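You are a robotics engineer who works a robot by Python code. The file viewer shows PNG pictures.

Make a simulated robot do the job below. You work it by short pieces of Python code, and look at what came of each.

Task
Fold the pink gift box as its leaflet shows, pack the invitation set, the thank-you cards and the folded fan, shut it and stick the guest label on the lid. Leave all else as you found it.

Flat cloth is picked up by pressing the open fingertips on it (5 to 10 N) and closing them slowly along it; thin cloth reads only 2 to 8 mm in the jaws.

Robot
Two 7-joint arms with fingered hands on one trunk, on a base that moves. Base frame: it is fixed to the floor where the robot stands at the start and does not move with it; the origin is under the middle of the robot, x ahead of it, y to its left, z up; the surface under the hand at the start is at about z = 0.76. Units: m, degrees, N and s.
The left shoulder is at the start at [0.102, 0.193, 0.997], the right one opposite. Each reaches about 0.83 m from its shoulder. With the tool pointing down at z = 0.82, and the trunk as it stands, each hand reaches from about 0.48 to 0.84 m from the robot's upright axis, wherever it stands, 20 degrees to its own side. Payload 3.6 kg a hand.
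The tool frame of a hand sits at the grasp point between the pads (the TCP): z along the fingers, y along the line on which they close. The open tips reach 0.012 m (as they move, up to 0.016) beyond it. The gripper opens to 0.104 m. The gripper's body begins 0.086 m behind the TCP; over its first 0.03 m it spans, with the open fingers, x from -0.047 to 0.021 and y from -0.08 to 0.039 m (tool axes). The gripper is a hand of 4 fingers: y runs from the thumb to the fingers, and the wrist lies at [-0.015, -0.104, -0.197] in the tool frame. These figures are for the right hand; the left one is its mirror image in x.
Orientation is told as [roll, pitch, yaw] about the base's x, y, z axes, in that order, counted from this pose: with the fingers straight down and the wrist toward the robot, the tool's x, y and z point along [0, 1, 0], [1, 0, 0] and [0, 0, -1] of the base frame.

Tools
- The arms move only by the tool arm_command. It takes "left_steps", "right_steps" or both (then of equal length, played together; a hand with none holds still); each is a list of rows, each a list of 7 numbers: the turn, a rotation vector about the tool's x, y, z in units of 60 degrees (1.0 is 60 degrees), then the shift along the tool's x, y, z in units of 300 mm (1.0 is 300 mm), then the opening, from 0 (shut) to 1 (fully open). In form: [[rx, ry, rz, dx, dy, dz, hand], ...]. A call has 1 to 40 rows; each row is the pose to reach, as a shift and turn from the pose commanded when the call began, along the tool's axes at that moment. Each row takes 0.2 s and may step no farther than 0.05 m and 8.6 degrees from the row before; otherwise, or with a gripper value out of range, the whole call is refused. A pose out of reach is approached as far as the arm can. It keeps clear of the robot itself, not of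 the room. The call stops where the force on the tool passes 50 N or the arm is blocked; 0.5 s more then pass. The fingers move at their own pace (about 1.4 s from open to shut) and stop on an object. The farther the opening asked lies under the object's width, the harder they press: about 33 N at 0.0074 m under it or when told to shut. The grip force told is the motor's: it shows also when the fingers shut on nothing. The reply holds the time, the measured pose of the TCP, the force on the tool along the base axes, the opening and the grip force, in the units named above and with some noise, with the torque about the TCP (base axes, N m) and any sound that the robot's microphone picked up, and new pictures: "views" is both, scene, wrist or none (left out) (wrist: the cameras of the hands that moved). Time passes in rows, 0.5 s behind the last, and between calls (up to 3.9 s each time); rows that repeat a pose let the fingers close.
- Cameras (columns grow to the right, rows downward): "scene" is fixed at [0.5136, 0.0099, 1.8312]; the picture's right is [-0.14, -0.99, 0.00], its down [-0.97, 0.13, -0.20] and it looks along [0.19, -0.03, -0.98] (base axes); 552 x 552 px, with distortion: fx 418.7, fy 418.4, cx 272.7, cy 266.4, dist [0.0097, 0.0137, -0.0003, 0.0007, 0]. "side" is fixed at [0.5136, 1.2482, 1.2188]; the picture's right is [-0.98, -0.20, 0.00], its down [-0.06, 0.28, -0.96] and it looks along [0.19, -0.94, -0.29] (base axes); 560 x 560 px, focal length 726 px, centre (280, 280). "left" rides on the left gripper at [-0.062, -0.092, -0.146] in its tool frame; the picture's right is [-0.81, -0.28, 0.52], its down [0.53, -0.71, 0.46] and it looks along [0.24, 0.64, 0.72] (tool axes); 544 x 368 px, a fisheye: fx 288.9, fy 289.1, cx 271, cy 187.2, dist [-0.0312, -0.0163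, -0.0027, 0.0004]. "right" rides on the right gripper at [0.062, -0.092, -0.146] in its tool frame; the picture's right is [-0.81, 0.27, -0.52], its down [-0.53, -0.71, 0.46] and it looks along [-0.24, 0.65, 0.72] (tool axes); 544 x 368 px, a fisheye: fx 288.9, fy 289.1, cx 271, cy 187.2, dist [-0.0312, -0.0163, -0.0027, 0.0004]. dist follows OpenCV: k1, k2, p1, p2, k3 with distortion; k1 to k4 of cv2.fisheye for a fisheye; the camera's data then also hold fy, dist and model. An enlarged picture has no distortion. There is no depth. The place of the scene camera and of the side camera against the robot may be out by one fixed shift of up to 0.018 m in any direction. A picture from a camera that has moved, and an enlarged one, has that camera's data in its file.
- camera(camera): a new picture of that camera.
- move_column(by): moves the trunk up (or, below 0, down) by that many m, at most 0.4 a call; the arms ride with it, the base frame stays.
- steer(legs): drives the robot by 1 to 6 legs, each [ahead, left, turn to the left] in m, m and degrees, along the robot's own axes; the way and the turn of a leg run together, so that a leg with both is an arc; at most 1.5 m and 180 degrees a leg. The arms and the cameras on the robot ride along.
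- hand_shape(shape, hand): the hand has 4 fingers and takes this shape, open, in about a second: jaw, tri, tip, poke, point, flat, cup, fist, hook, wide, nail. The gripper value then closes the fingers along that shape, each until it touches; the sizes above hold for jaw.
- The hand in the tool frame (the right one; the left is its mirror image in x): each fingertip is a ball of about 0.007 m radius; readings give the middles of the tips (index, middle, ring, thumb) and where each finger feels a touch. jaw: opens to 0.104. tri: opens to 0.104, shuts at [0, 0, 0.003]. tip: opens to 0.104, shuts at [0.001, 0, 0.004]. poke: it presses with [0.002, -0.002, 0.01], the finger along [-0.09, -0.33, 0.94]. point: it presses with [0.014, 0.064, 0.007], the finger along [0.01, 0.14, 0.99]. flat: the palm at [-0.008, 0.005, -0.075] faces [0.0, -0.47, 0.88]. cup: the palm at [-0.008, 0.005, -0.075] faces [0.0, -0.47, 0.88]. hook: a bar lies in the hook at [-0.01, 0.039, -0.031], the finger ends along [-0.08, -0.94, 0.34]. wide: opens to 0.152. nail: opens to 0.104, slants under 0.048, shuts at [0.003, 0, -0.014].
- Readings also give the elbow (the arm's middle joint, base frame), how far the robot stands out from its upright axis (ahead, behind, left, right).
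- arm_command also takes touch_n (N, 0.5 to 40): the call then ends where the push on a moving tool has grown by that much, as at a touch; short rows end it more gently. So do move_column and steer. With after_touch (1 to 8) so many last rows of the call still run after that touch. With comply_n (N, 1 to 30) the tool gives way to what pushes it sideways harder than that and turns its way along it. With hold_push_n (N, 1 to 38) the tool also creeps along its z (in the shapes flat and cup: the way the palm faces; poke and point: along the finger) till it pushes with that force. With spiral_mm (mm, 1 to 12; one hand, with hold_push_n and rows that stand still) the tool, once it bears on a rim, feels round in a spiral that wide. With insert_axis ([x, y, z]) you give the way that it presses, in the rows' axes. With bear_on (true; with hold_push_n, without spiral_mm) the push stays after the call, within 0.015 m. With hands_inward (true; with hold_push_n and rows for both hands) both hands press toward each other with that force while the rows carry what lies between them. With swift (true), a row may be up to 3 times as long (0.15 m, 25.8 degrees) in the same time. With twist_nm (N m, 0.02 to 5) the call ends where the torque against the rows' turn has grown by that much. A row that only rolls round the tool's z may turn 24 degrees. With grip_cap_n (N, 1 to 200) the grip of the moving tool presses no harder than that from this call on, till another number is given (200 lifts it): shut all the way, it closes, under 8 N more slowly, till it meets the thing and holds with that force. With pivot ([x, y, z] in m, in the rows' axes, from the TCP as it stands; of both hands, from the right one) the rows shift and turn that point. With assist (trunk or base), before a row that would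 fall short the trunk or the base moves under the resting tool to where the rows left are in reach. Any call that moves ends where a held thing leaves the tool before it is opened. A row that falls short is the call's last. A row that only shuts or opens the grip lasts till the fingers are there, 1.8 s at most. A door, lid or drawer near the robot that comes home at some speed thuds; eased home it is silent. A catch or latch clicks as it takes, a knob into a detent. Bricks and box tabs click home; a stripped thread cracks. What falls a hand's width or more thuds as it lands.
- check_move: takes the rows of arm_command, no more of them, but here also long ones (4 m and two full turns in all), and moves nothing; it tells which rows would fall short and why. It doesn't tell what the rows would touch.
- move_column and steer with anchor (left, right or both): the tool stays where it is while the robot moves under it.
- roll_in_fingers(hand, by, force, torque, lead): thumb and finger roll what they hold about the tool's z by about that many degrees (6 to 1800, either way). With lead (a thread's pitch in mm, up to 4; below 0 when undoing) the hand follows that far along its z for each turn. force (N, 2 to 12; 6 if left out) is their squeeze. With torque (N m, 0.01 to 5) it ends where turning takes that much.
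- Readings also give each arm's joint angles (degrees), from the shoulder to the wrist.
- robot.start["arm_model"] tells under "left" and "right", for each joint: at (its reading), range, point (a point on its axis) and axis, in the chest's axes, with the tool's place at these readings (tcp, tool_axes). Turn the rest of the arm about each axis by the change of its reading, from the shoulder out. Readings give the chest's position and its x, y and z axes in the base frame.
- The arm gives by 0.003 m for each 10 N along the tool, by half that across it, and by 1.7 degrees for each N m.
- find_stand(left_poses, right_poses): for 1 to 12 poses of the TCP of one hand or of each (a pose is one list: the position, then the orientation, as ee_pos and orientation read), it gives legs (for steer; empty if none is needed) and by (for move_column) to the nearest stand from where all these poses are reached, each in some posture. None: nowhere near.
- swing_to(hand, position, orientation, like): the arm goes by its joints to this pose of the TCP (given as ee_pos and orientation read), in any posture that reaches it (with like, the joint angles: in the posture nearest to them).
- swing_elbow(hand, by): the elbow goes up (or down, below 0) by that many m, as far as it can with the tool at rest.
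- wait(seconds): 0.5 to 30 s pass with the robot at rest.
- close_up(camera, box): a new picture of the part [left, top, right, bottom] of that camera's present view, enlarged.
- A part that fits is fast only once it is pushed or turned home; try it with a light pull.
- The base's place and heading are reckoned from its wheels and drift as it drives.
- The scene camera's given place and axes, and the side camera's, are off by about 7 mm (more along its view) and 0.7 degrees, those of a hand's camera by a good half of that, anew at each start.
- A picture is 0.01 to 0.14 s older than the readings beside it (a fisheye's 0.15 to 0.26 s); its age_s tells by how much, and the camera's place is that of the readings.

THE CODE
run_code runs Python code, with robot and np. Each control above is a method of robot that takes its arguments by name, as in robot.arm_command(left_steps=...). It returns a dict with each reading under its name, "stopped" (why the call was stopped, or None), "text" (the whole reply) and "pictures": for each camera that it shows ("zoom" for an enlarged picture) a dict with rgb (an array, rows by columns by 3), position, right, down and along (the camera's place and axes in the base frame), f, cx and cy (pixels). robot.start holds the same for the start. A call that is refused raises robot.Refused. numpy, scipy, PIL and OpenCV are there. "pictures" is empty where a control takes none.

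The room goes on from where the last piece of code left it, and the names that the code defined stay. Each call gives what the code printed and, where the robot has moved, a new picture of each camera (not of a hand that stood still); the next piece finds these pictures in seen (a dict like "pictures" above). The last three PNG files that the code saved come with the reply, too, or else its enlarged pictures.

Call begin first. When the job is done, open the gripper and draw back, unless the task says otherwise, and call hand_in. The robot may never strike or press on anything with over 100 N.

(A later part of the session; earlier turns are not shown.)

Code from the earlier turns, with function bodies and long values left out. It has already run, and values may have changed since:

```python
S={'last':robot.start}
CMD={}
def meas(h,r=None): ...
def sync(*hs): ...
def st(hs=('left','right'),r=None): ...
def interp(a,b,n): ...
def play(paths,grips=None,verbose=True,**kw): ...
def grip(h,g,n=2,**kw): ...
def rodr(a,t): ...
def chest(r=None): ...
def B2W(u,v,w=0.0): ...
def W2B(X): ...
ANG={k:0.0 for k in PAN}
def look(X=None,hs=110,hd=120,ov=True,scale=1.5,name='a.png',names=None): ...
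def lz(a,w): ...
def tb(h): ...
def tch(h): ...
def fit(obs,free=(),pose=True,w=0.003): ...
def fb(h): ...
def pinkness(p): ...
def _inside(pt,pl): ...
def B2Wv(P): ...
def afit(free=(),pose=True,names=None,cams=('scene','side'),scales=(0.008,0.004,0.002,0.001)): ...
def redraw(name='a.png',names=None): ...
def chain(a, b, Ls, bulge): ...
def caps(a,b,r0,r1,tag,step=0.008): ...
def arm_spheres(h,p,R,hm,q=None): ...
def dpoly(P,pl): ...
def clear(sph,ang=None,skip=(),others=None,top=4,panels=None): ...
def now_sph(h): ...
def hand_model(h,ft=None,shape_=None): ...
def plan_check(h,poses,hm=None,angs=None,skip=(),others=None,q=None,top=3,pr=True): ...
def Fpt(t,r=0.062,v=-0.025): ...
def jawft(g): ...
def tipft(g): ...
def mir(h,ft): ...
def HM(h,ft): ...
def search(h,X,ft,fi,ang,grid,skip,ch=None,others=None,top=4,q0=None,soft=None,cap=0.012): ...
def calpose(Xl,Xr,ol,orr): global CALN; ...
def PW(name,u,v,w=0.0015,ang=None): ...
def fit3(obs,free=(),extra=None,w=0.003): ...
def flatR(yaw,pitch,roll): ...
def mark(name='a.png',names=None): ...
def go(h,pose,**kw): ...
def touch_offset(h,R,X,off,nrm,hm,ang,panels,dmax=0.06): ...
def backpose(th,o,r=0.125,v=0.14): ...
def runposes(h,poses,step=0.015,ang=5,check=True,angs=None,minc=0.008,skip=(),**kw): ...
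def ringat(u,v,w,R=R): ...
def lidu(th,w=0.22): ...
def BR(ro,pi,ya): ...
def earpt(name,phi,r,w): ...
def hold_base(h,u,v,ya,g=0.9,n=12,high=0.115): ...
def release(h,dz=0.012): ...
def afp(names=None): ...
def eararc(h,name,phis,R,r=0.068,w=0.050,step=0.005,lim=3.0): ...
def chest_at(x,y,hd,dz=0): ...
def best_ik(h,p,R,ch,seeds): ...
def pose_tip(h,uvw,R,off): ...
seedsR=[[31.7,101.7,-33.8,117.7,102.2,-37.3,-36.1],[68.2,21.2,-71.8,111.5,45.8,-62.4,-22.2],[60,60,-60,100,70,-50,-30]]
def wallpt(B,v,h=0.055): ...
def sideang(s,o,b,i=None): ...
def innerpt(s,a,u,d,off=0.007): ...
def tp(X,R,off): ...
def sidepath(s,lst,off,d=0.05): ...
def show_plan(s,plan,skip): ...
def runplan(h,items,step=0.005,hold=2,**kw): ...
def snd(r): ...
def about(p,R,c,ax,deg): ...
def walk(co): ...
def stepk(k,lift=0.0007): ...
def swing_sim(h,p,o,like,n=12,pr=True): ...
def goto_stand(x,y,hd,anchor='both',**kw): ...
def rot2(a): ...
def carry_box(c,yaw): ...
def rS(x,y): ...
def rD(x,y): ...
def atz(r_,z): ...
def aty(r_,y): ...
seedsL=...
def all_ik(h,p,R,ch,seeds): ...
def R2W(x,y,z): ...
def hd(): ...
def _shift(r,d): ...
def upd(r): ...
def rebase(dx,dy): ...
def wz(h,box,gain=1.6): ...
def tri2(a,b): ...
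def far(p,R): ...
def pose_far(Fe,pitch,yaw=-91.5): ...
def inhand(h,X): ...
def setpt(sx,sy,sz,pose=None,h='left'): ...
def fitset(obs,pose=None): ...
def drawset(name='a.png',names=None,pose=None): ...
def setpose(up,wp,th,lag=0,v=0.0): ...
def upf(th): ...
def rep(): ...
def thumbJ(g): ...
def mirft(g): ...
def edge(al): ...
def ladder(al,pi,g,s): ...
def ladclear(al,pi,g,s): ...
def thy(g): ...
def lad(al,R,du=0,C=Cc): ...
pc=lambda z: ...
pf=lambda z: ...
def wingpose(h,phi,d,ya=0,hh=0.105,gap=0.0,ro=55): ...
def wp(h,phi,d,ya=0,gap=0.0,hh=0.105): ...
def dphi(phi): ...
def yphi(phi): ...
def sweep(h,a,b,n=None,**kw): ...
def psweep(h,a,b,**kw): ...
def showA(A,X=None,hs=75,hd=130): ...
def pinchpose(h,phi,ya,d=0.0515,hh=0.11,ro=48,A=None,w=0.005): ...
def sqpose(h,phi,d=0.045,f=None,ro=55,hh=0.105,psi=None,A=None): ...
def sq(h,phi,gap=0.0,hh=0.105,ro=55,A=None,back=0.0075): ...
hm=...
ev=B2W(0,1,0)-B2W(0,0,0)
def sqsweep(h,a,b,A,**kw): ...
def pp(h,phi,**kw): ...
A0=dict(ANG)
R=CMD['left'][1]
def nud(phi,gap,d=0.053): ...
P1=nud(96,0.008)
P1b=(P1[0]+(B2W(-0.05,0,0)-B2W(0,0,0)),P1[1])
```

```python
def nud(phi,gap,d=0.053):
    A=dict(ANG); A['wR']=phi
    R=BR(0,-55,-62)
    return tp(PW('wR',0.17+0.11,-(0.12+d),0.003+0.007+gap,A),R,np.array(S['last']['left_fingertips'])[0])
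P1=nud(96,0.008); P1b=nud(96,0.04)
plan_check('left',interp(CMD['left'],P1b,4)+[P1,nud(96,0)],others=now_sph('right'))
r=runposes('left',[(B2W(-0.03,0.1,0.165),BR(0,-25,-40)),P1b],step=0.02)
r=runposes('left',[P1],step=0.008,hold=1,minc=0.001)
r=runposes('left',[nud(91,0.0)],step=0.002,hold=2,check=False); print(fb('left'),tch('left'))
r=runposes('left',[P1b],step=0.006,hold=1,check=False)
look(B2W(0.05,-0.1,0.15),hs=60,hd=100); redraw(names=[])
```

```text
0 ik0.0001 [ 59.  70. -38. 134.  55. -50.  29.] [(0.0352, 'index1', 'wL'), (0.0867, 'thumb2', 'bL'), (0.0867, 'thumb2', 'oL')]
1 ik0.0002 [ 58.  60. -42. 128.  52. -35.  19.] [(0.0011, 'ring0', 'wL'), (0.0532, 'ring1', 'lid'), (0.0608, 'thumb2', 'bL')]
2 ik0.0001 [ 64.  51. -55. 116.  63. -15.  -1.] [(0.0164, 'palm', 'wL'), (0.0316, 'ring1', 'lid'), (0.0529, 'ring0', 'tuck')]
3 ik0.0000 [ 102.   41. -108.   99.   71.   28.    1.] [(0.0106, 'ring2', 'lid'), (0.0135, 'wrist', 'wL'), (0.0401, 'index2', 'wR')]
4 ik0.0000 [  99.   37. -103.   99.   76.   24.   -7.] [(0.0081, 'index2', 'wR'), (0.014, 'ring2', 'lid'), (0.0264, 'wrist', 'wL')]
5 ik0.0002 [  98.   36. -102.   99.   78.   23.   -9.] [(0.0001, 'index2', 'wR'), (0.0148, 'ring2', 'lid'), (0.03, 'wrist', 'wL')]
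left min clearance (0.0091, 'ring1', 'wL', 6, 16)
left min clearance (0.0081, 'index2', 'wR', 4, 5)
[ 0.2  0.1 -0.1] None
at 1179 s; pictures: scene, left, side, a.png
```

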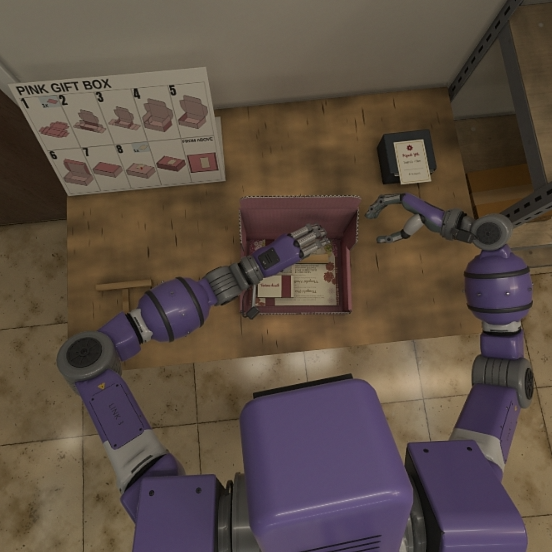

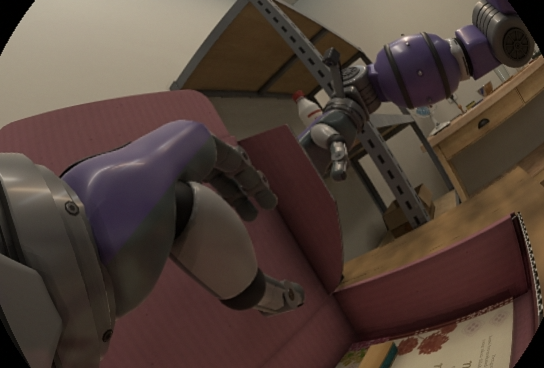

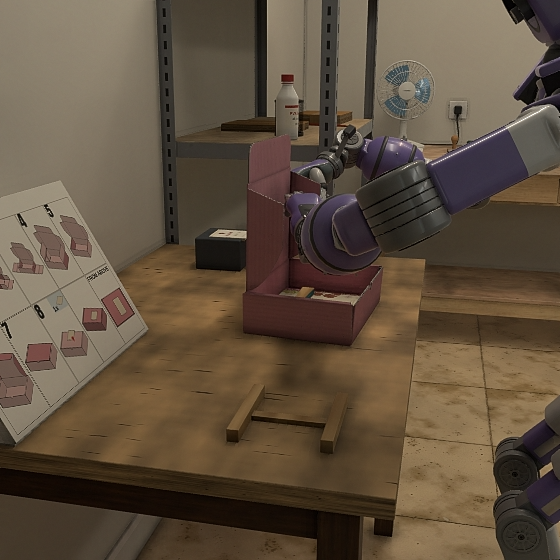

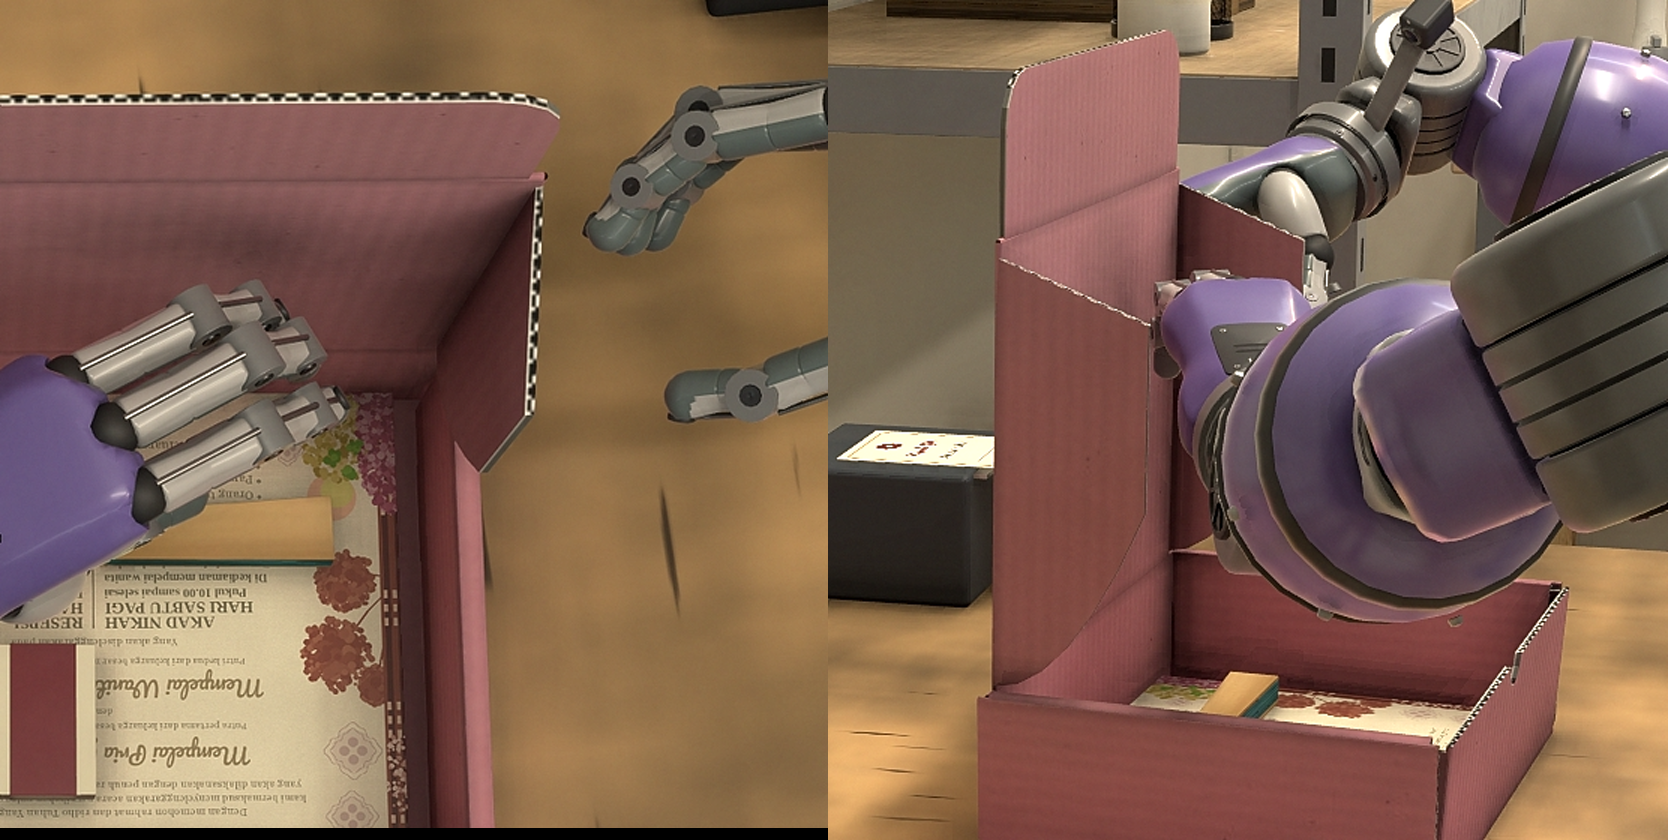

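```python
fit([('wR',0.331,-0.184,(529,415)),('wR',0.354,-0.12,(539,188)),('lid',0.3595,-0.12,(543,176)),('wR',0.253,-0.184,(484,471))],free=('B','wR'),pose=False,w=0.0015)
st()
```

```text
BOX {'c': array([ 0.6888, -0.0582]), 'yaw': -7.110340079115896} {'B': 90.2, 'wR': 91.3} res mm [0.2 1.2 0.8 0.4]
left p [ 0.7244 -0.1055  0.9165] o [-0.1, -55.2, -68.7] F [-1.0, 0.0, -0.8] M [0.02, -0.03, -0.02] w 0.0573 gf 0.1 q [94.6, 42.0, -97.4, 99.0, 61.8, 22.0, 5.2]
right p [ 0.7483 -0.2426  0.9376] o [55.2, 0.1, 12.5] F [-0.9, 0.1, -1.4] M [0.01, 0.01, 0.0] w 0.0441 gf 0.1 q [63.2, 40.4, -15.8, 81.2, 97.0, -71.7, 8.6]
   >> left joints allow a turn about the tool's z of: [190.0, -10.0]
at 1179 s; pictures: none, as the robot has not moved
```

```python
def tuckpose(h,phi,pi,v=0.0,s=0.054,A=None,w=0.0015):
    A=dict(A or ANG); A['tuck']=phi
    return tp(PW('tuck',0.3595+s,v,w,A),BR(0,pi,0),np.array([0,0,0.004])),A
def tpi(phi): return -float(np.interp(phi,[0,15,35,60,92],[10,30,46,62,82]))
for h,v in (('left',0.02),('right',-0.02),('right',-0.05),('left',0.05)):
    items=[tuckpose(h,x,tpi(x),v) for x in (1,15,35,60,80,92)]
    print(h,v,all_ik(h,*items[0][0],chest(),seedsL if h=='left' else seedsR)[:4])
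    hm=hand_model(h,mirft(0.02) if h=='left' else jawft(0.02),'jaw')
    plan_check(h,[i[0] for i in items],hm=hm,angs=[i[1] for i in items],skip=(('index2','tuck'),('middle2','tuck'),('ring2','tuck'),('thumb2','tuck')))
```

```text
left 0.02 [(14, [108, 20, -59, 104, 38, -101, 60]), (4, [94, 8, -39, 104, 19, -110, 42]), (3, [167, 15, -132, 104, 77, -48, 93]), (3, [80, -20, -13, 104, -18, -111, 7])]
0 ik0.0000 [  95.   10.  -41.  104.   22. -109.   45.] [(0.008, 'middle1', 'tuck'), (0.0468, 'thumb2', 'lid'), (0.0889, 'ring2', 'wL')]
1 ik0.0000 [  88.   16.  -49.  121.    6. -101.   51.] [(0.0069, 'middle1', 'tuck'), (0.0461, 'thumb2', 'lid'), (0.0893, 'ring2', 'wL')]
2 ik0.0000 [ 81.  22. -58. 130. -14. -93.  57.] [(0.0078, 'middle1', 'tuck'), (0.0467, 'thumb2', 'lid'), (0.0884, 'ring2', 'wL')]
3 ik0.0000 [ 73.  27. -68. 131. -41. -83.  68.] [(0.0091, 'thumb1', 'tuck'), (0.0463, 'middle2', 'lid'), (0.082, 'ring2', 'wL')]
4 ik0.0000 [ 67.  29. -74. 124. -63. -77.  81.] [(0.0074, 'thumb1', 'tuck'), (0.0452, 'middle2', 'lid'), (0.074, 'ring2', 'wL')]
5 ik0.0001 [ 66.  29. -76. 118. -76. -76.  90.] [(0.0065, 'thumb1', 'tuck'), (0.0445, 'middle2', 'lid'), (0.0693, 'ring2', 'wL')]
right -0.02 [(6, [103, 18, -51, 106, 31, -108, 58]), (3, [98, 14, -45, 106, 24, -111, 52]), (3, [96, 12, -43, 106, 22, -112, 49])]
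0 ik0.0000 [ 105.   19.  -55.  106.   34. -106.   61.] [(0.008, 'middle1', 'tuck'), (0.0468, 'thumb2', 'lid'), (0.0889, 'ring2', 'wR')]
1 ik0.0000 [ 101.   24.  -63.  121.   15. -103.   68.] [(0.0069, 'middle1', 'tuck'), (0.0461, 'thumb2', 'lid'), (0.0893, 'ring2', 'wR')]
2 ik0.0000 [  97.   28.  -74.  130.   -8. -102.   75.] [(0.0078, 'middle1', 'tuck'), (0.0467, 'thumb2', 'lid'), (0.0884, 'ring2', 'wR')]
3 ik0.0000 [  92.   29.  -87.  130.  -35. -101.   81.] [(0.0091, 'thumb1', 'tuck'), (0.0463, 'middle2', 'lid'), (0.082, 'ring2', 'wR')]
4 ik0.0000 [  89.   29.  -96.  124.  -55. -100.   88.] [(0.0074, 'thumb1', 'tuck'), (0.0452, 'middle2', 'lid'), (0.0741, 'ring2', 'wR')]
5 ik0.0001 [  87.   29. -100.  118.  -65. -100.   93.] [(0.0065, 'thumb1', 'tuck'), (0.0445, 'middle2', 'lid'), (0.0693, 'ring2', 'wR')]
right -0.05 [(7, [102, 23, -50, 108, 33, -107, 57]), (4, [97, 19, -44, 109, 27, -110, 51]), (3, [95, 16, -40, 108, 23, -112, 47])]
0 ik0.0000 [ 104.   24.  -53.  108.   35. -106.   59.] [(0.008, 'middle1', 'tuck'), (0.0468, 'thumb2', 'lid'), (0.0694, 'ring2', 'wR')]
1 ik0.0000 [  99.   30.  -60.  124.   16. -102.   66.] [(0.0069, 'middle1', 'tuck'), (0.0461, 'thumb2', 'lid'), (0.0699, 'ring2', 'wR')]
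2 ik0.0000 [ 94.  33. -70. 133.  -8. -99.  73.] [(0.0078, 'middle1', 'tuck'), (0.0467, 'thumb2', 'lid'), (0.0688, 'ring2', 'wR')]
3 ik0.0000 [ 87.  35. -82. 134. -36. -96.  80.] [(0.0091, 'thumb1', 'tuck'), (0.0463, 'middle2', 'lid'), (0.0609, 'ring2', 'wR')]
4 ik0.0000 [ 83.  36. -90. 127. -58. -94.  88.] [(0.0074, 'thumb1', 'tuck'), (0.0452, 'middle2', 'lid'), (0.0503, 'ring2', 'wR')]
5 ik0.0001 [ 81.  35. -94. 121. -69. -94.  93.] [(0.0065, 'thumb1', 'tuck'), (0.0434, 'ring2', 'wR'), (0.0445, 'middle2', 'lid')]
left 0.05 [(16, [108, 25, -58, 107, 41, -99, 59]), (6, [95, 14, -40, 107, 25, -109, 43]), (4, [166, 21, -131, 107, 74, -50, 90]), (3, [167, 20, -132, 107, 75, -48, 91])]
0 ik0.0000 [  97.   16.  -43.  107.   28. -107.   47.] [(0.008, 'middle1', 'tuck'), (0.0468, 'thumb2', 'lid'), (0.0694, 'ring2', 'wL')]
1 ik0.0000 [ 89.  23. -49. 123.  11. -99.  53.] [(0.0069, 'middle1', 'tuck'), (0.0461, 'thumb2', 'lid'), (0.0699, 'ring2', 'wL')]
2 ik0.0000 [ 81.  28. -57. 133. -10. -91.  60.] [(0.0078, 'middle1', 'tuck'), (0.0467, 'thumb2', 'lid'), (0.0688, 'ring2', 'wL')]
3 ik0.0000 [ 72.  33. -66. 133. -39. -80.  70.] [(0.0091, 'thumb1', 'tuck'), (0.0463, 'middle2', 'lid'), (0.0609, 'ring2', 'wL')]
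4 ik0.0000 [ 65.  34. -71. 127. -62. -74.  83.] [(0.0074, 'thumb1', 'tuck'), (0.0452, 'middle2', 'lid'), (0.0502, 'ring2', 'wL')]
5 ik0.0001 [ 63.  34. -73. 121. -76. -73.  92.] [(0.0065, 'thumb1', 'tuck'), (0.0434, 'ring2', 'wL'), (0.0445, 'middle2', 'lid')]
at 1179 s; pictures: none, as the robot has not moved
```

```python
r=runposes('left',[(B2W(-0.03,0.1,0.165),BR(0,-25,-40))],step=0.015,ang=4,minc=0.004); st('left')
P0=tuckpose('left',ANG['tuck'],-10,0.02)[0]
Pup=(P0[0]+[0,0,0.045],P0[1])
r=runposes('left',[(B2W(-0.03,0.06,0.26),BR(0,-10,-15)),(B2W(0.0,0.03,0.355),BR(0,-10,0)),Pup],step=0.02,g=0.3); st('left')
r=runposes('left',[P0],step=0.008,hold=1,minc=0.003); print(tb('left'))
look(B2W(0.05,0.0,0.22),hs=100,hd=130); mark()
```

```text
left min clearance (0.0147, 'ring0', 'wL', 10, 11)
left p [0.6723 0.0434 0.9248] o [0.4, -24.8, -47.3] F [-0.1, -1.2, -0.1] M [0.0, -0.03, 0.03] w 0.0574 gf 0.2 q [53.4, 57.9, -36.7, 133.4, 44.8, -44.2, 19.8]
   >> left joints allow a turn about the tool's z of: [220.0, -80.0]
left min clearance (0.0173, 'ring1', 'wL', 0, 17)
left p [ 0.7813 -0.0472  1.1259] o [0.0, -10.0, -7.1] F [0.0, 0.0, -0.9] M [0.0, 0.01, 0.0] w 0.0318 gf 0.0 q [123.1, 22.9, -68.5, 100.0, 52.6, -95.7, 65.2]
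   >> left joints allow a turn about the tool's z of: [130.0, -110.0]
left min clearance (0.0126, 'middle2', 'tuck', 5, 6)
[[0.1131 0.0132 0.321 ]
 [0.1111 0.0296 0.3197]
 [0.1123 0.046  0.3249]
 [0.0677 0.0194 0.3131]]
at 1187 s; pictures: scene, left, side, a.png
```

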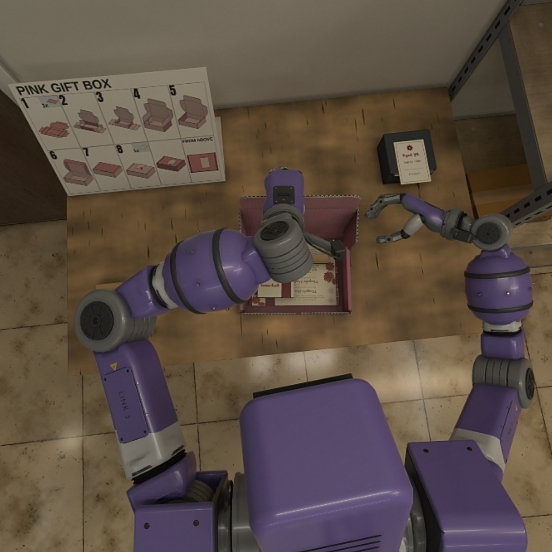

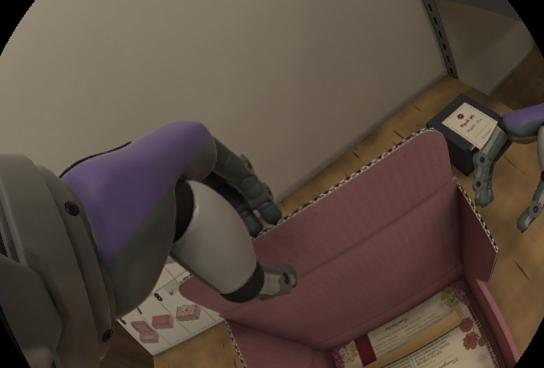

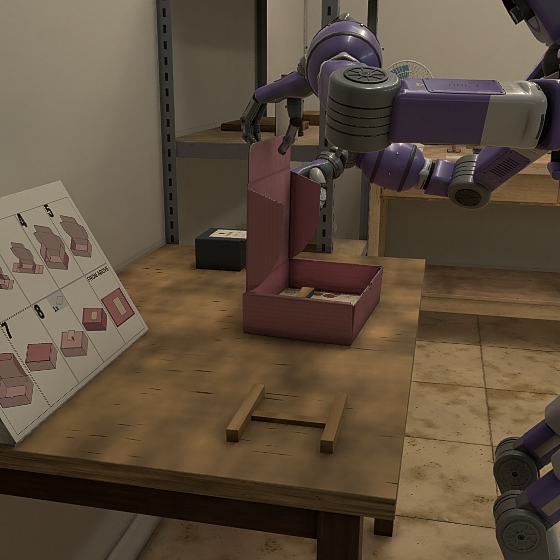

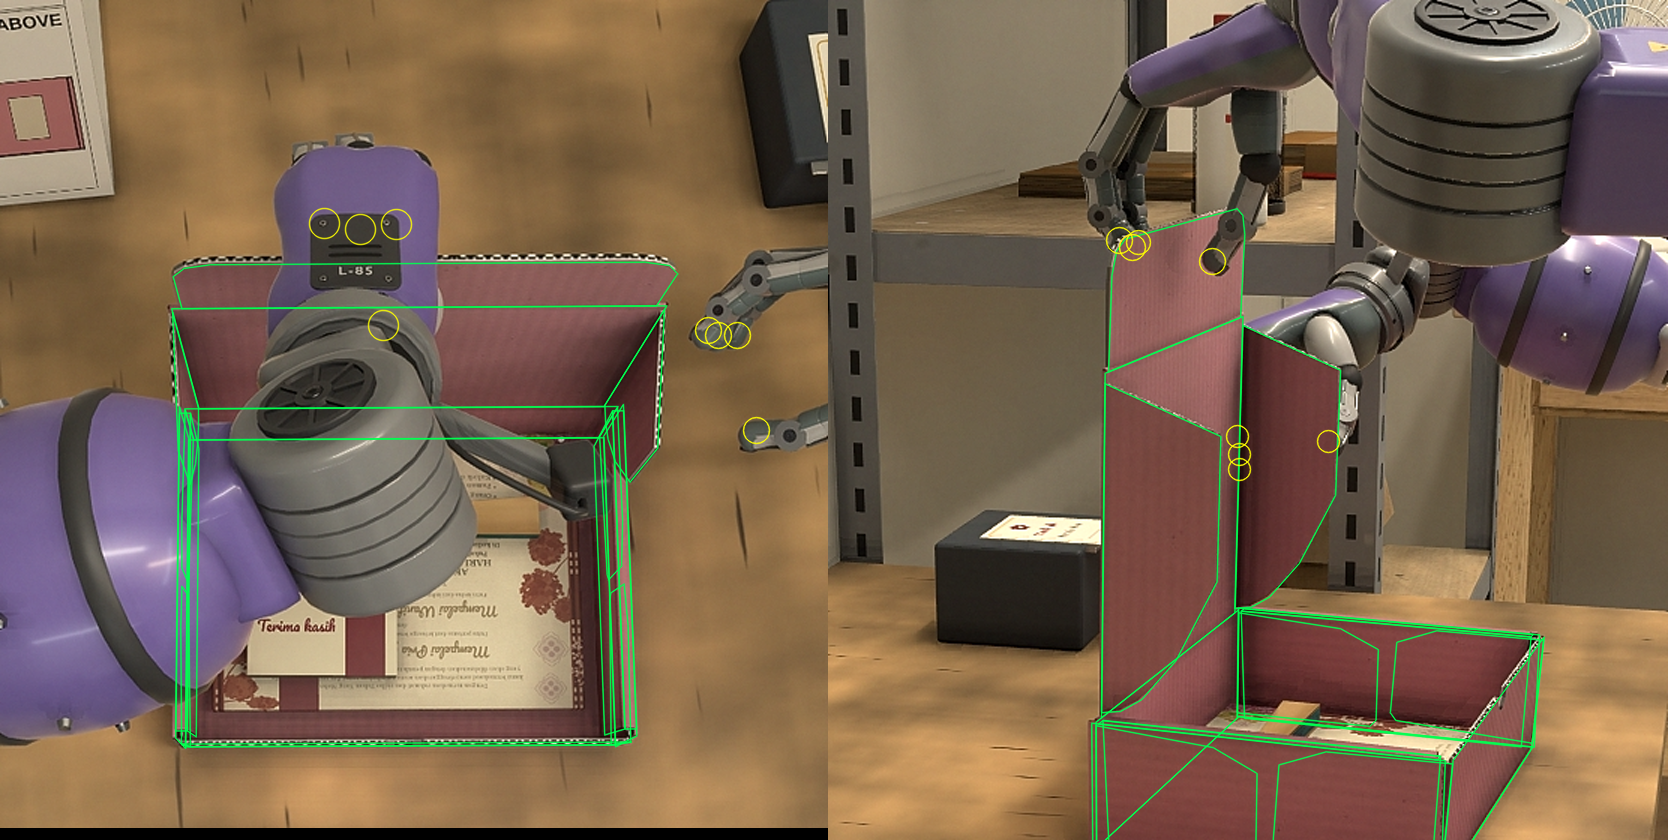

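```python
r=play({'left':[P0]*6},{'left':[0.22,0.16,0.11,0.06,0.0,0.0]},grip_cap_n=22,verbose=False); print(tch('left'),fb('left'))
def tq(phi):
    P_,A=tuckpose('left',phi,tpi(phi),0.02,w=float(np.interp(phi,[0,30],[0.0015,0.004])))
    return (P_[0]+[0,0,-np.interp(phi,[1,15,40,70],[0,0.002,0.001,0])],P_[1]),A
def tsweep(a,b):
    n=max(2,int(abs(b-a)/2.5)); P=[tq(x)[0] for x in np.linspace(a,b,n+1)[1:]]
    r=runposes('left',P,step=0.004,ang=3,hold=3,check=False)
    print(b,'F',fb('left'),'M',r['left_moment'],'w',r['left_grip_width'],r['left_gripper_force'],tch('left'),snd(r),r['left_joint angles']); return r
tsweep(1.4,15); tsweep(15,30); tsweep(30,45); showA(tq(45)[1],B2W(0.05,0,0.2),100,130)
```

```text
[[-0.0074, 0.0031, 0.0033], [0.0096, 0.0043, 0.0025], [0.0273, 0.0042, 0.0004], [-0.0009, 0.0012, 0.0019]] [-0.1  0.2 -0.2]
15 F [-0.6 -1.   5.1] M [0.02, 0.05, -0.13] w 0.0055 22.3 [[-0.0047, 0.0038, 0.0018], [0.0103, 0.0052, 0.0015], [0.0277, 0.0049, -0.0012], [-0.0011, 0.0009, 0.0032]] [] [115.3, 29.0, -77.5, 121.5, 25.7, -93.7, 79.9]
30 F [-1.8 -0.4 11.1] M [0.1, 0.04, -0.15] w 0.0056 21.9 [[-0.0054, 0.0051, 0.0019], [0.0108, 0.0051, 0.0005], [0.0273, 0.006, -0.0012], [0.0002, 0.0009, 0.0034]] [] [111.5, 30.3, -84.6, 129.3, 6.6, -96.3, 86.1]
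left p [ 0.7355 -0.0443  1.0712] o [-0.3, -53.2, -7.3] F [-3.4, 0.7, 14.3] M [0.11, -0.01, -0.16] w 0.0059 gf 21.6 q [107.9, 30.5, -91.9, 132.5, -12.1, -98.9, 89.3]
   >> left_touch: [[-0.0047, 0.006, 0.0017], [0.0111, 0.0059, 0.001], [0.0266, 0.0071, -0.003], [-0.0002, 0.0023, 0.0012]]
   >> left joints allow a turn about the tool's z of: [100.0, -90.0]
Traceback (most recent call last):
  File "code228", line 9, in <module>
    tsweep(1.4,15); tsweep(15,30); tsweep(30,45); showA(tq(45)[1],B2W(0.05,0,0.2),100,130)
                                   ~~~~~~^^^^^^^
  File "code228", line 7, in tsweep
    r=runposes('left',P,step=0.004,ang=3,hold=3,check=False)
  File "code63", line 20, in runposes
    if (r['stopped'] and 'touch_n' not in kw) or (not r['stopped'] and np.linalg.norm(meas(h)[0]-cur[0])>0.008): st(h); raise RuntimeError('ended short')
                                                                                                                        ^^^^^^^^^^^^^^^^^^^^^^^^^^^^^^^^^
RuntimeError: ended short
at 1196 s; pictures: scene, left, side
```

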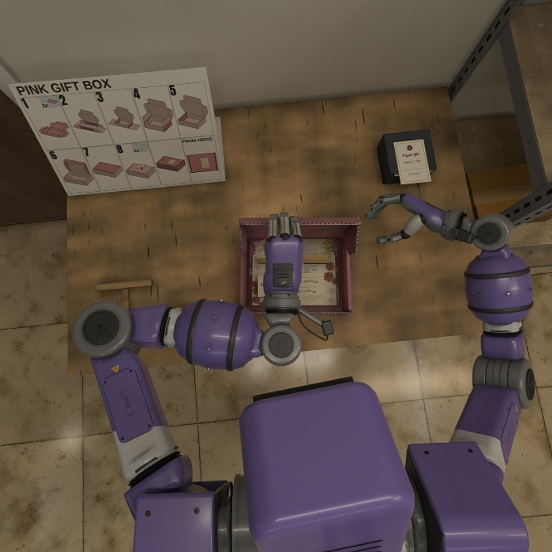

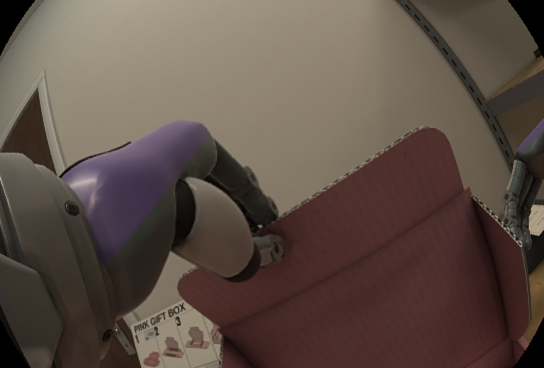

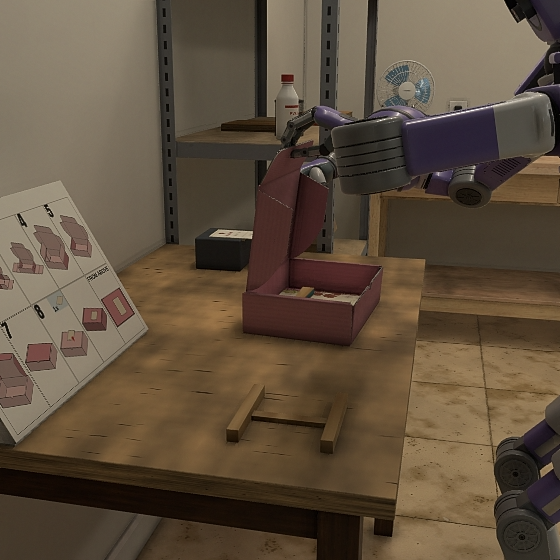

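```python
look(B2W(0.05,0,0.2),hs=100,hd=110); mark(names=[]); print(tb('left'),W2B(meas('left')[0]),W2B(tq(45)[0][0]))
```

```text
[[0.0531 0.0145 0.317 ]
 [0.0532 0.0313 0.3183]
 [0.0516 0.047  0.3208]
 [0.0431 0.0198 0.3106]] [0.0446 0.0196 0.312 ] [0.0495 0.02   0.3013]
at 1196 s; pictures: a.png
```

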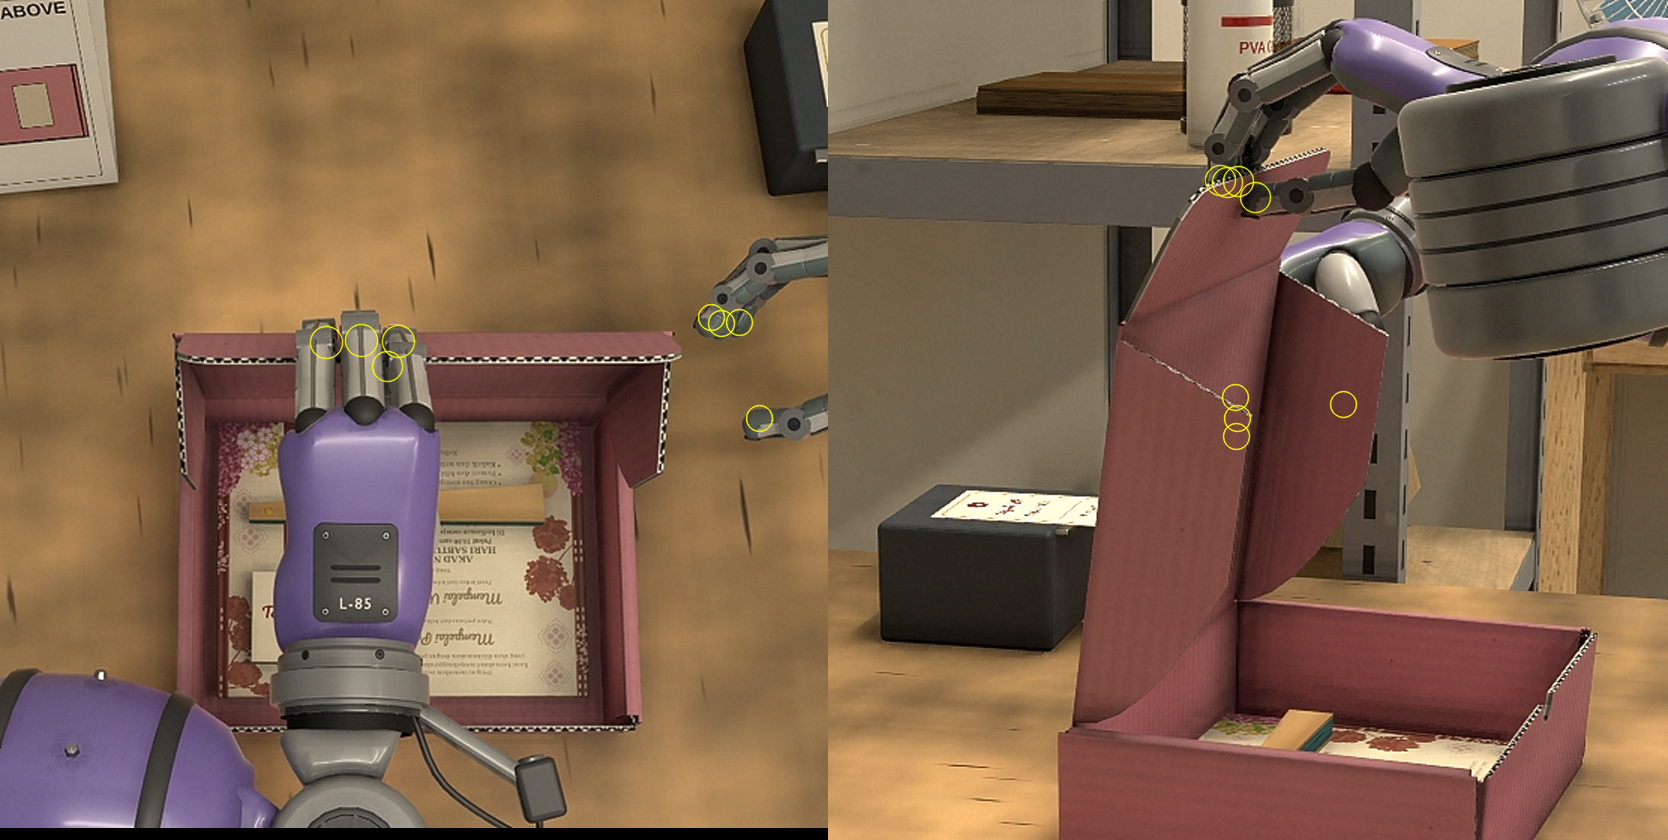

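```python
r=play({'left':[CMD['left']]*3},verbose=False); print(fb('left'),W2B(meas('left')[0]))
P=(CMD['left'][0]+(B2W(0.002,0,-0.006)-B2W(0,0,0)),CMD['left'][1])
r=play({'left':interp(CMD['left'],P,4)+[P]*3},verbose=False); print(fb('left'),W2B(meas('left')[0]),W2B(P[0]),r['left_orientation'],tch('left'))
look(B2W(0.05,0,0.2),hs=100,hd=110); mark(names=[])
```

```text
[-3.  -0.  14.5] [0.0447 0.0196 0.3118]
[-1.9  1.1  9.2] [0.0497 0.0179 0.3008] [0.0466 0.0196 0.306 ] [-0.3, -52.9, -7.1] [[-0.0048, 0.0043, 0.0028], [0.012, 0.0041, 0.0016], [0.0268, 0.0042, -0.0012], [0.0003, 0.0005, 0.0007]]
at 1198 s; pictures: scene, left, side, a.png
```

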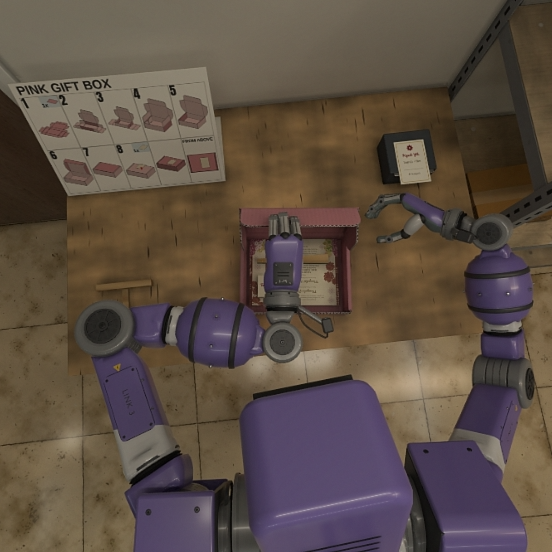

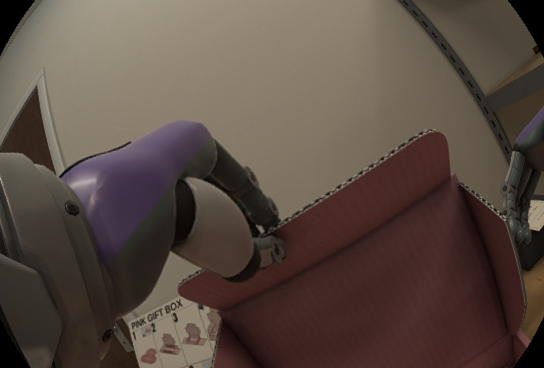

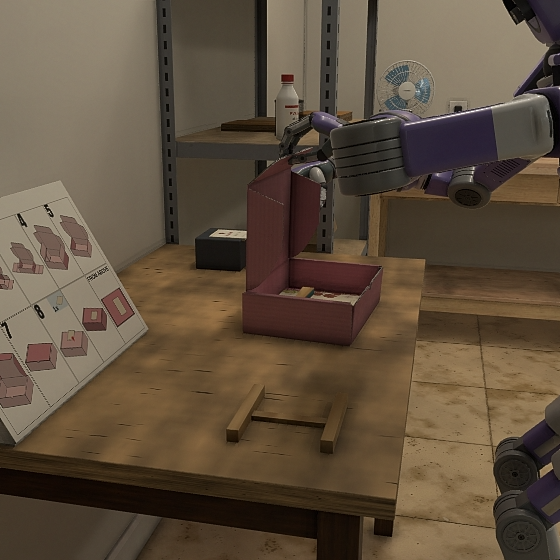

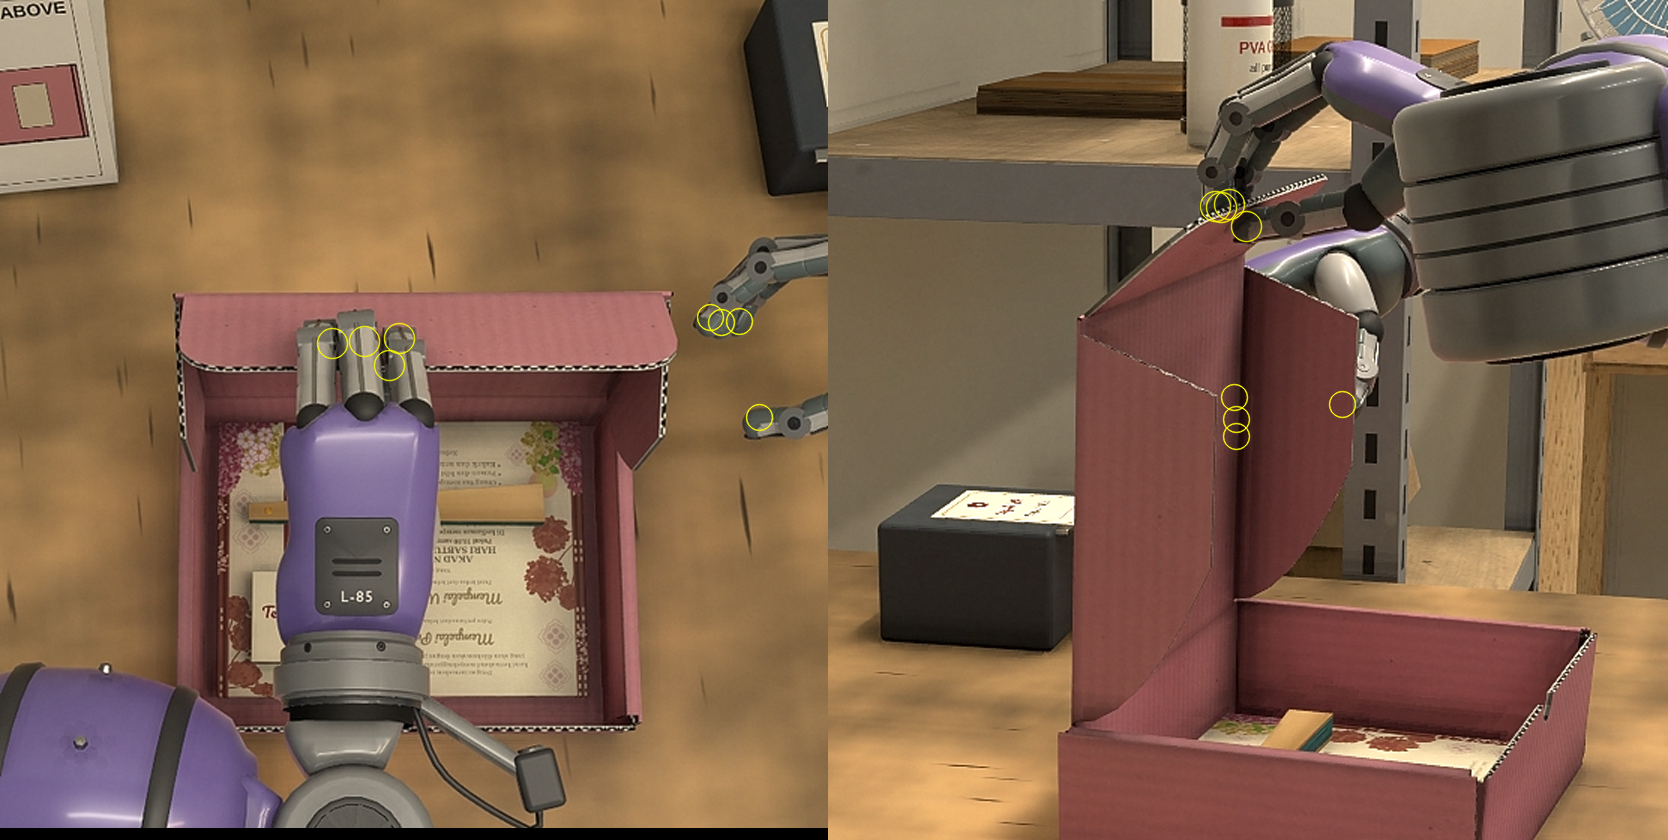

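```python
sync('left'); print(W2B(tq(46)[0][0]),W2B(CMD['left'][0]))
tsweep(46,66); print(W2B(meas('left')[0]),W2B(tq(66)[0][0]))
sync('left'); tsweep(68,88); print(W2B(meas('left')[0]),W2B(tq(88)[0][0]))
showA(tq(88)[1],B2W(0.05,0,0.2),100,110)
```

```text
[0.0488 0.02   0.3005] [0.0497 0.0179 0.3008]
66 F [-1.6 -0.4  6.2] M [0.06, -0.1, -0.06] w 0.0062 22.2 [[-0.0056, 0.0038, 0.0029], [0.0112, 0.0041, 0.0014], [0.0267, 0.0032, -0.0002], [-0.0005, 0.0016, 0.0008]] [] [103.9, 29.5, -104.0, 129.5, -35.0, -101.6, 95.5]
[0.0372 0.022  0.2822] [0.0389 0.02   0.2842]
88 F [-1.1  0.5  5.6] M [0.04, -0.13, 0.0] w 0.0063 22.2 [[-0.0044, 0.0041, 0.0036], [0.0122, 0.0037, 0.0035], [0.0263, 0.0028, -0.0008], [-0.0008, -0.0001, -0.0001]] [] [90.7, 29.1, -102.7, 119.6, -60.5, -97.3, 96.3]
[0.0351 0.0213 0.2615] [0.0353 0.02   0.2631]
at 1203 s; pictures: scene, left, side, a.png
```

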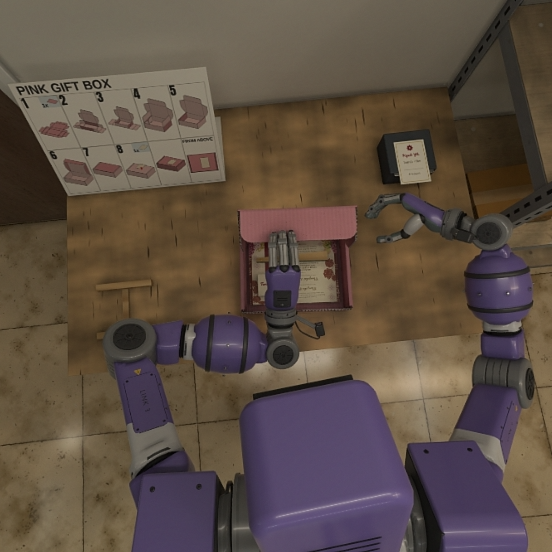

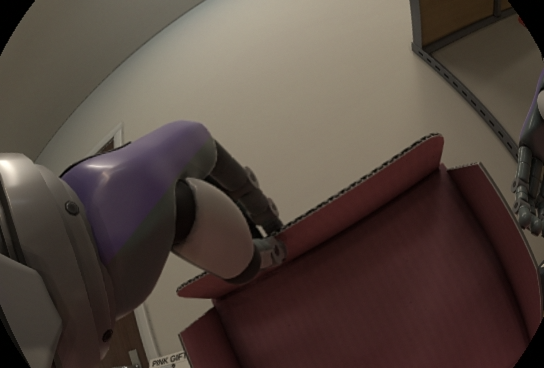

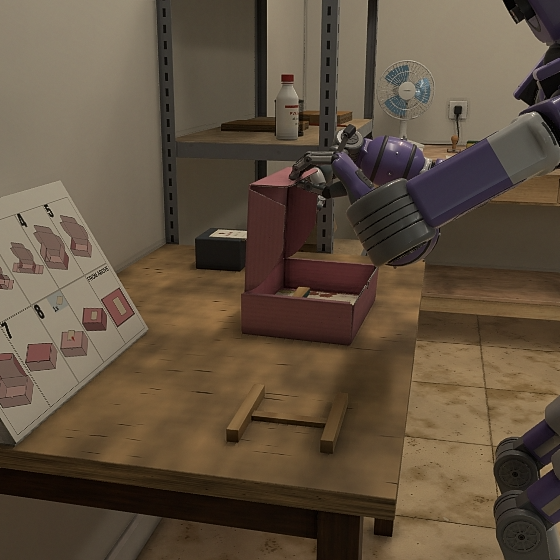

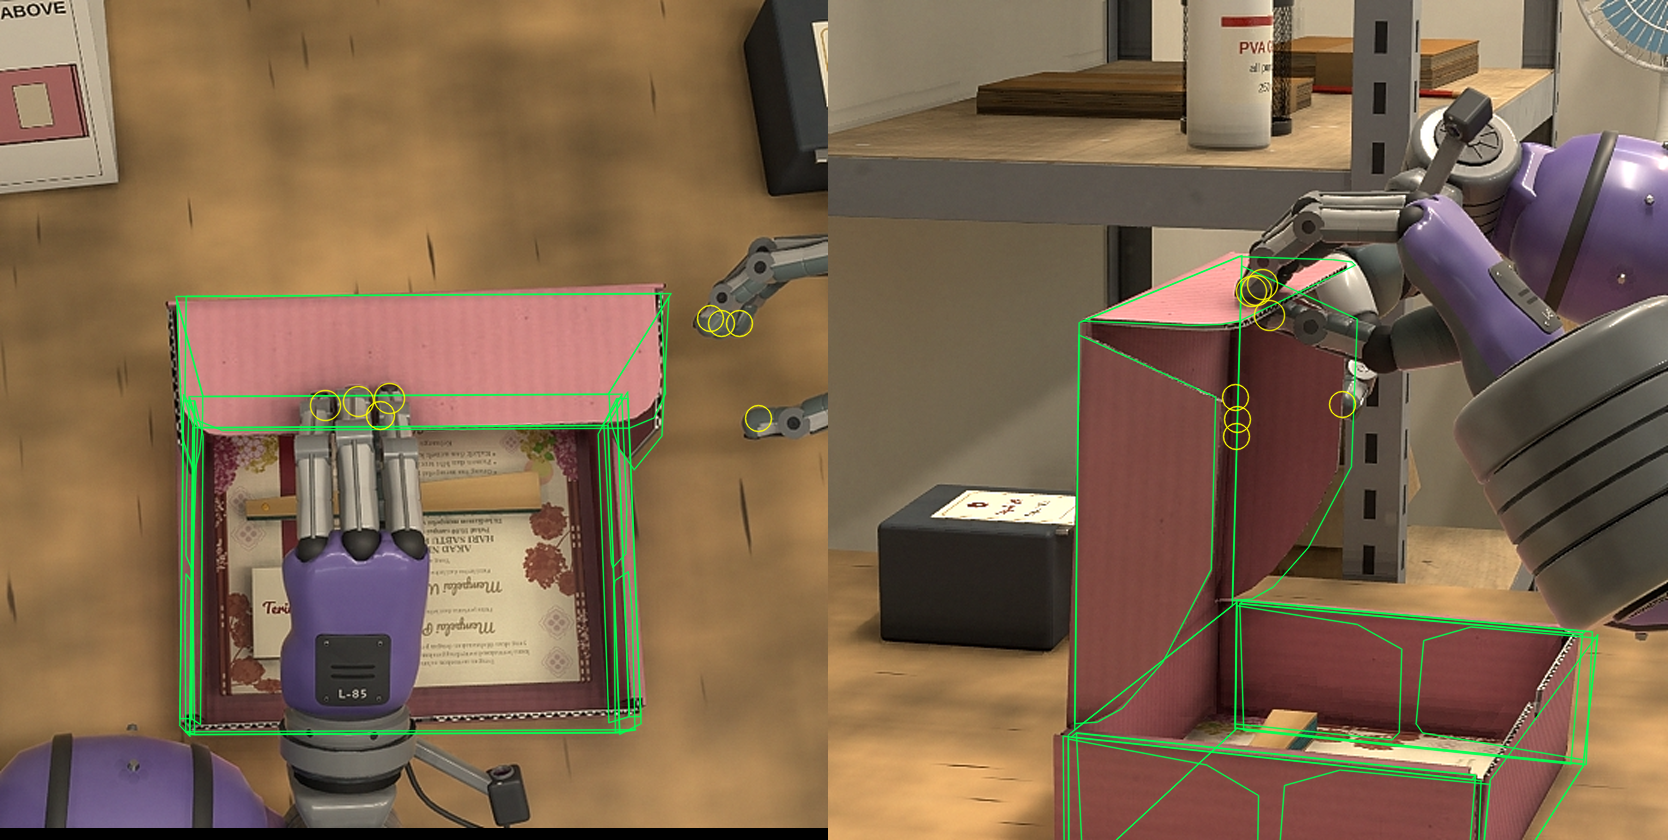

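```python
sync('left'); tsweep(89,70); sync('left'); tsweep(70,55)
r=grip('left',0.3,3,verbose=False); sync('left')
p,R=CMD['left']; r=runposes('left',[(p-R[:,2]*0.04,R)],step=0.008,check=False); sync('left')
r=runposes('left',[(B2W(-0.02,0.2,0.30),BR(0,-35,-10)),(B2W(-0.02,0.27,0.22),BR(0,-10,-25))],step=0.02,g=0.5,grip_cap_n=200,minc=0.002)
look(B2W(0.03,0.0,0.14),hs=90,hd=125); redraw(names=[])
```

```text
70 F [-0.8  1.7  2.1] M [-0.01, 0.03, 0.01] w 0.0048 21.7 [[-0.0091, 0.0037, 0.0029], [0.0115, 0.0029, 0.0023], [0.0259, 0.0021, 0.001], [-0.0013, 0.0008, 0.0006]] [] [92.9, 30.2, -95.2, 127.5, -44.0, -95.9, 88.8]
55 F [ 0.4 -0.  -0.1] M [0.05, -0.04, -0.06] w 0.0029 22.3 [[-0.004, 0.0034, 0.0037], [0.0103, 0.0023, 0.0035], [0.028, 0.0016, -0.0003], [0.0003, -0.0004, 0.0018]] [] [96.6, 30.6, -88.4, 131.5, -27.5, -96.2, 84.2]
ik miss 2 0.014062446007840818 [ 98.  43. -82. 144. -14. -94.  82.]
ik miss 3 0.02295039247166356 [ 98.  47. -80. 144.  -8. -89.  81.]
ik miss 4 0.02916565277291074 [ 98.  53. -76. 144.  -2. -82.  80.]
ik miss 5 0.032121199118869896 [ 97.  59. -72. 144.   6. -75.  78.]
ik miss 6 0.03180139000358707 [ 96.  65. -68. 144.  13. -68.  76.]
ik miss 7 0.028714438510434575 [ 95.  71. -65. 144.  19. -61.  73.]
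ik miss 8 0.023467396223416554 [ 95.  77. -63. 144.  25. -56.  71.]
ik miss 9 0.016548906229276315 [ 95.  82. -62. 144.  30. -52.  68.]
left min clearance (0.0576, 'middle2', 'tuck', 0, 16)
left hand would fall short: row 1, 2 (row 1: joint 4 at its end (1 is at the shoulder); short by 0.149 m and 21.0 degrees; another posture of the arm reaches the last pose; with assist the robot looks for a place from which the rows are in reach)
left fingertips at the last pose, as now bent (base frame): [[0.715, 0.202, 0.98], [0.724, 0.216, 0.98], [0.733, 0.231, 0.984], [0.68, 0.23, 0.973]]
Traceback (most recent call last):
  File "code232", line 4, in <module>
    r=runposes('left',[(B2W(-0.02,0.2,0.30),BR(0,-35,-10)),(B2W(-0.02,0.27,0.22),BR(0,-10,-25))],step=0.02,g=0.5,grip_cap_n=200,minc=0.002)
  File "code63", line 17, in runposes
    if 'every row is in reach' not in r['text']: print(r['text']); raise RuntimeError('unreachable')
                                                                   ^^^^^^^^^^^^^^^^^^^^^^^^^^^^^^^^^
RuntimeError: unreachable
at 1210 s; pictures: scene, left, side
```

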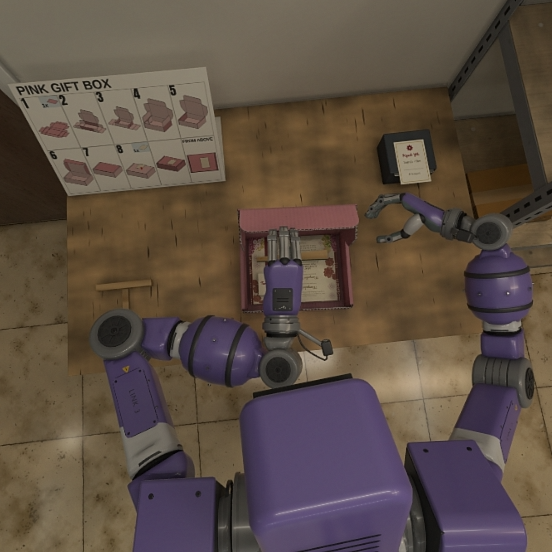

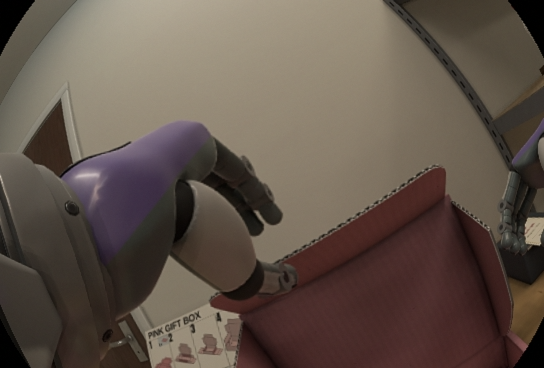

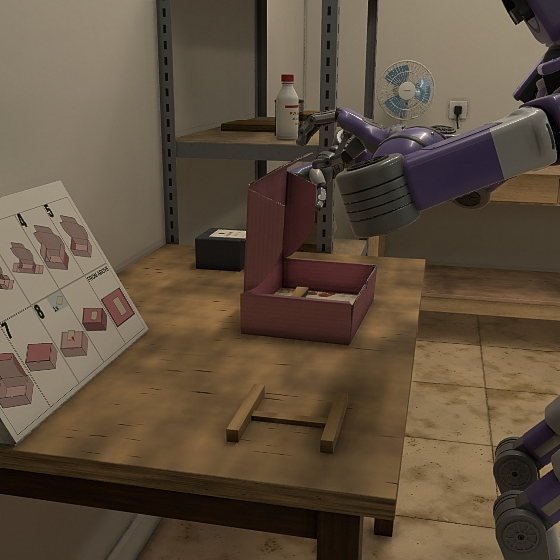

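```python
look(B2W(0.03,0.0,0.14),hs=90,hd=125); redraw(names=[])
```

```text
at 1210 s; pictures: a.png
```

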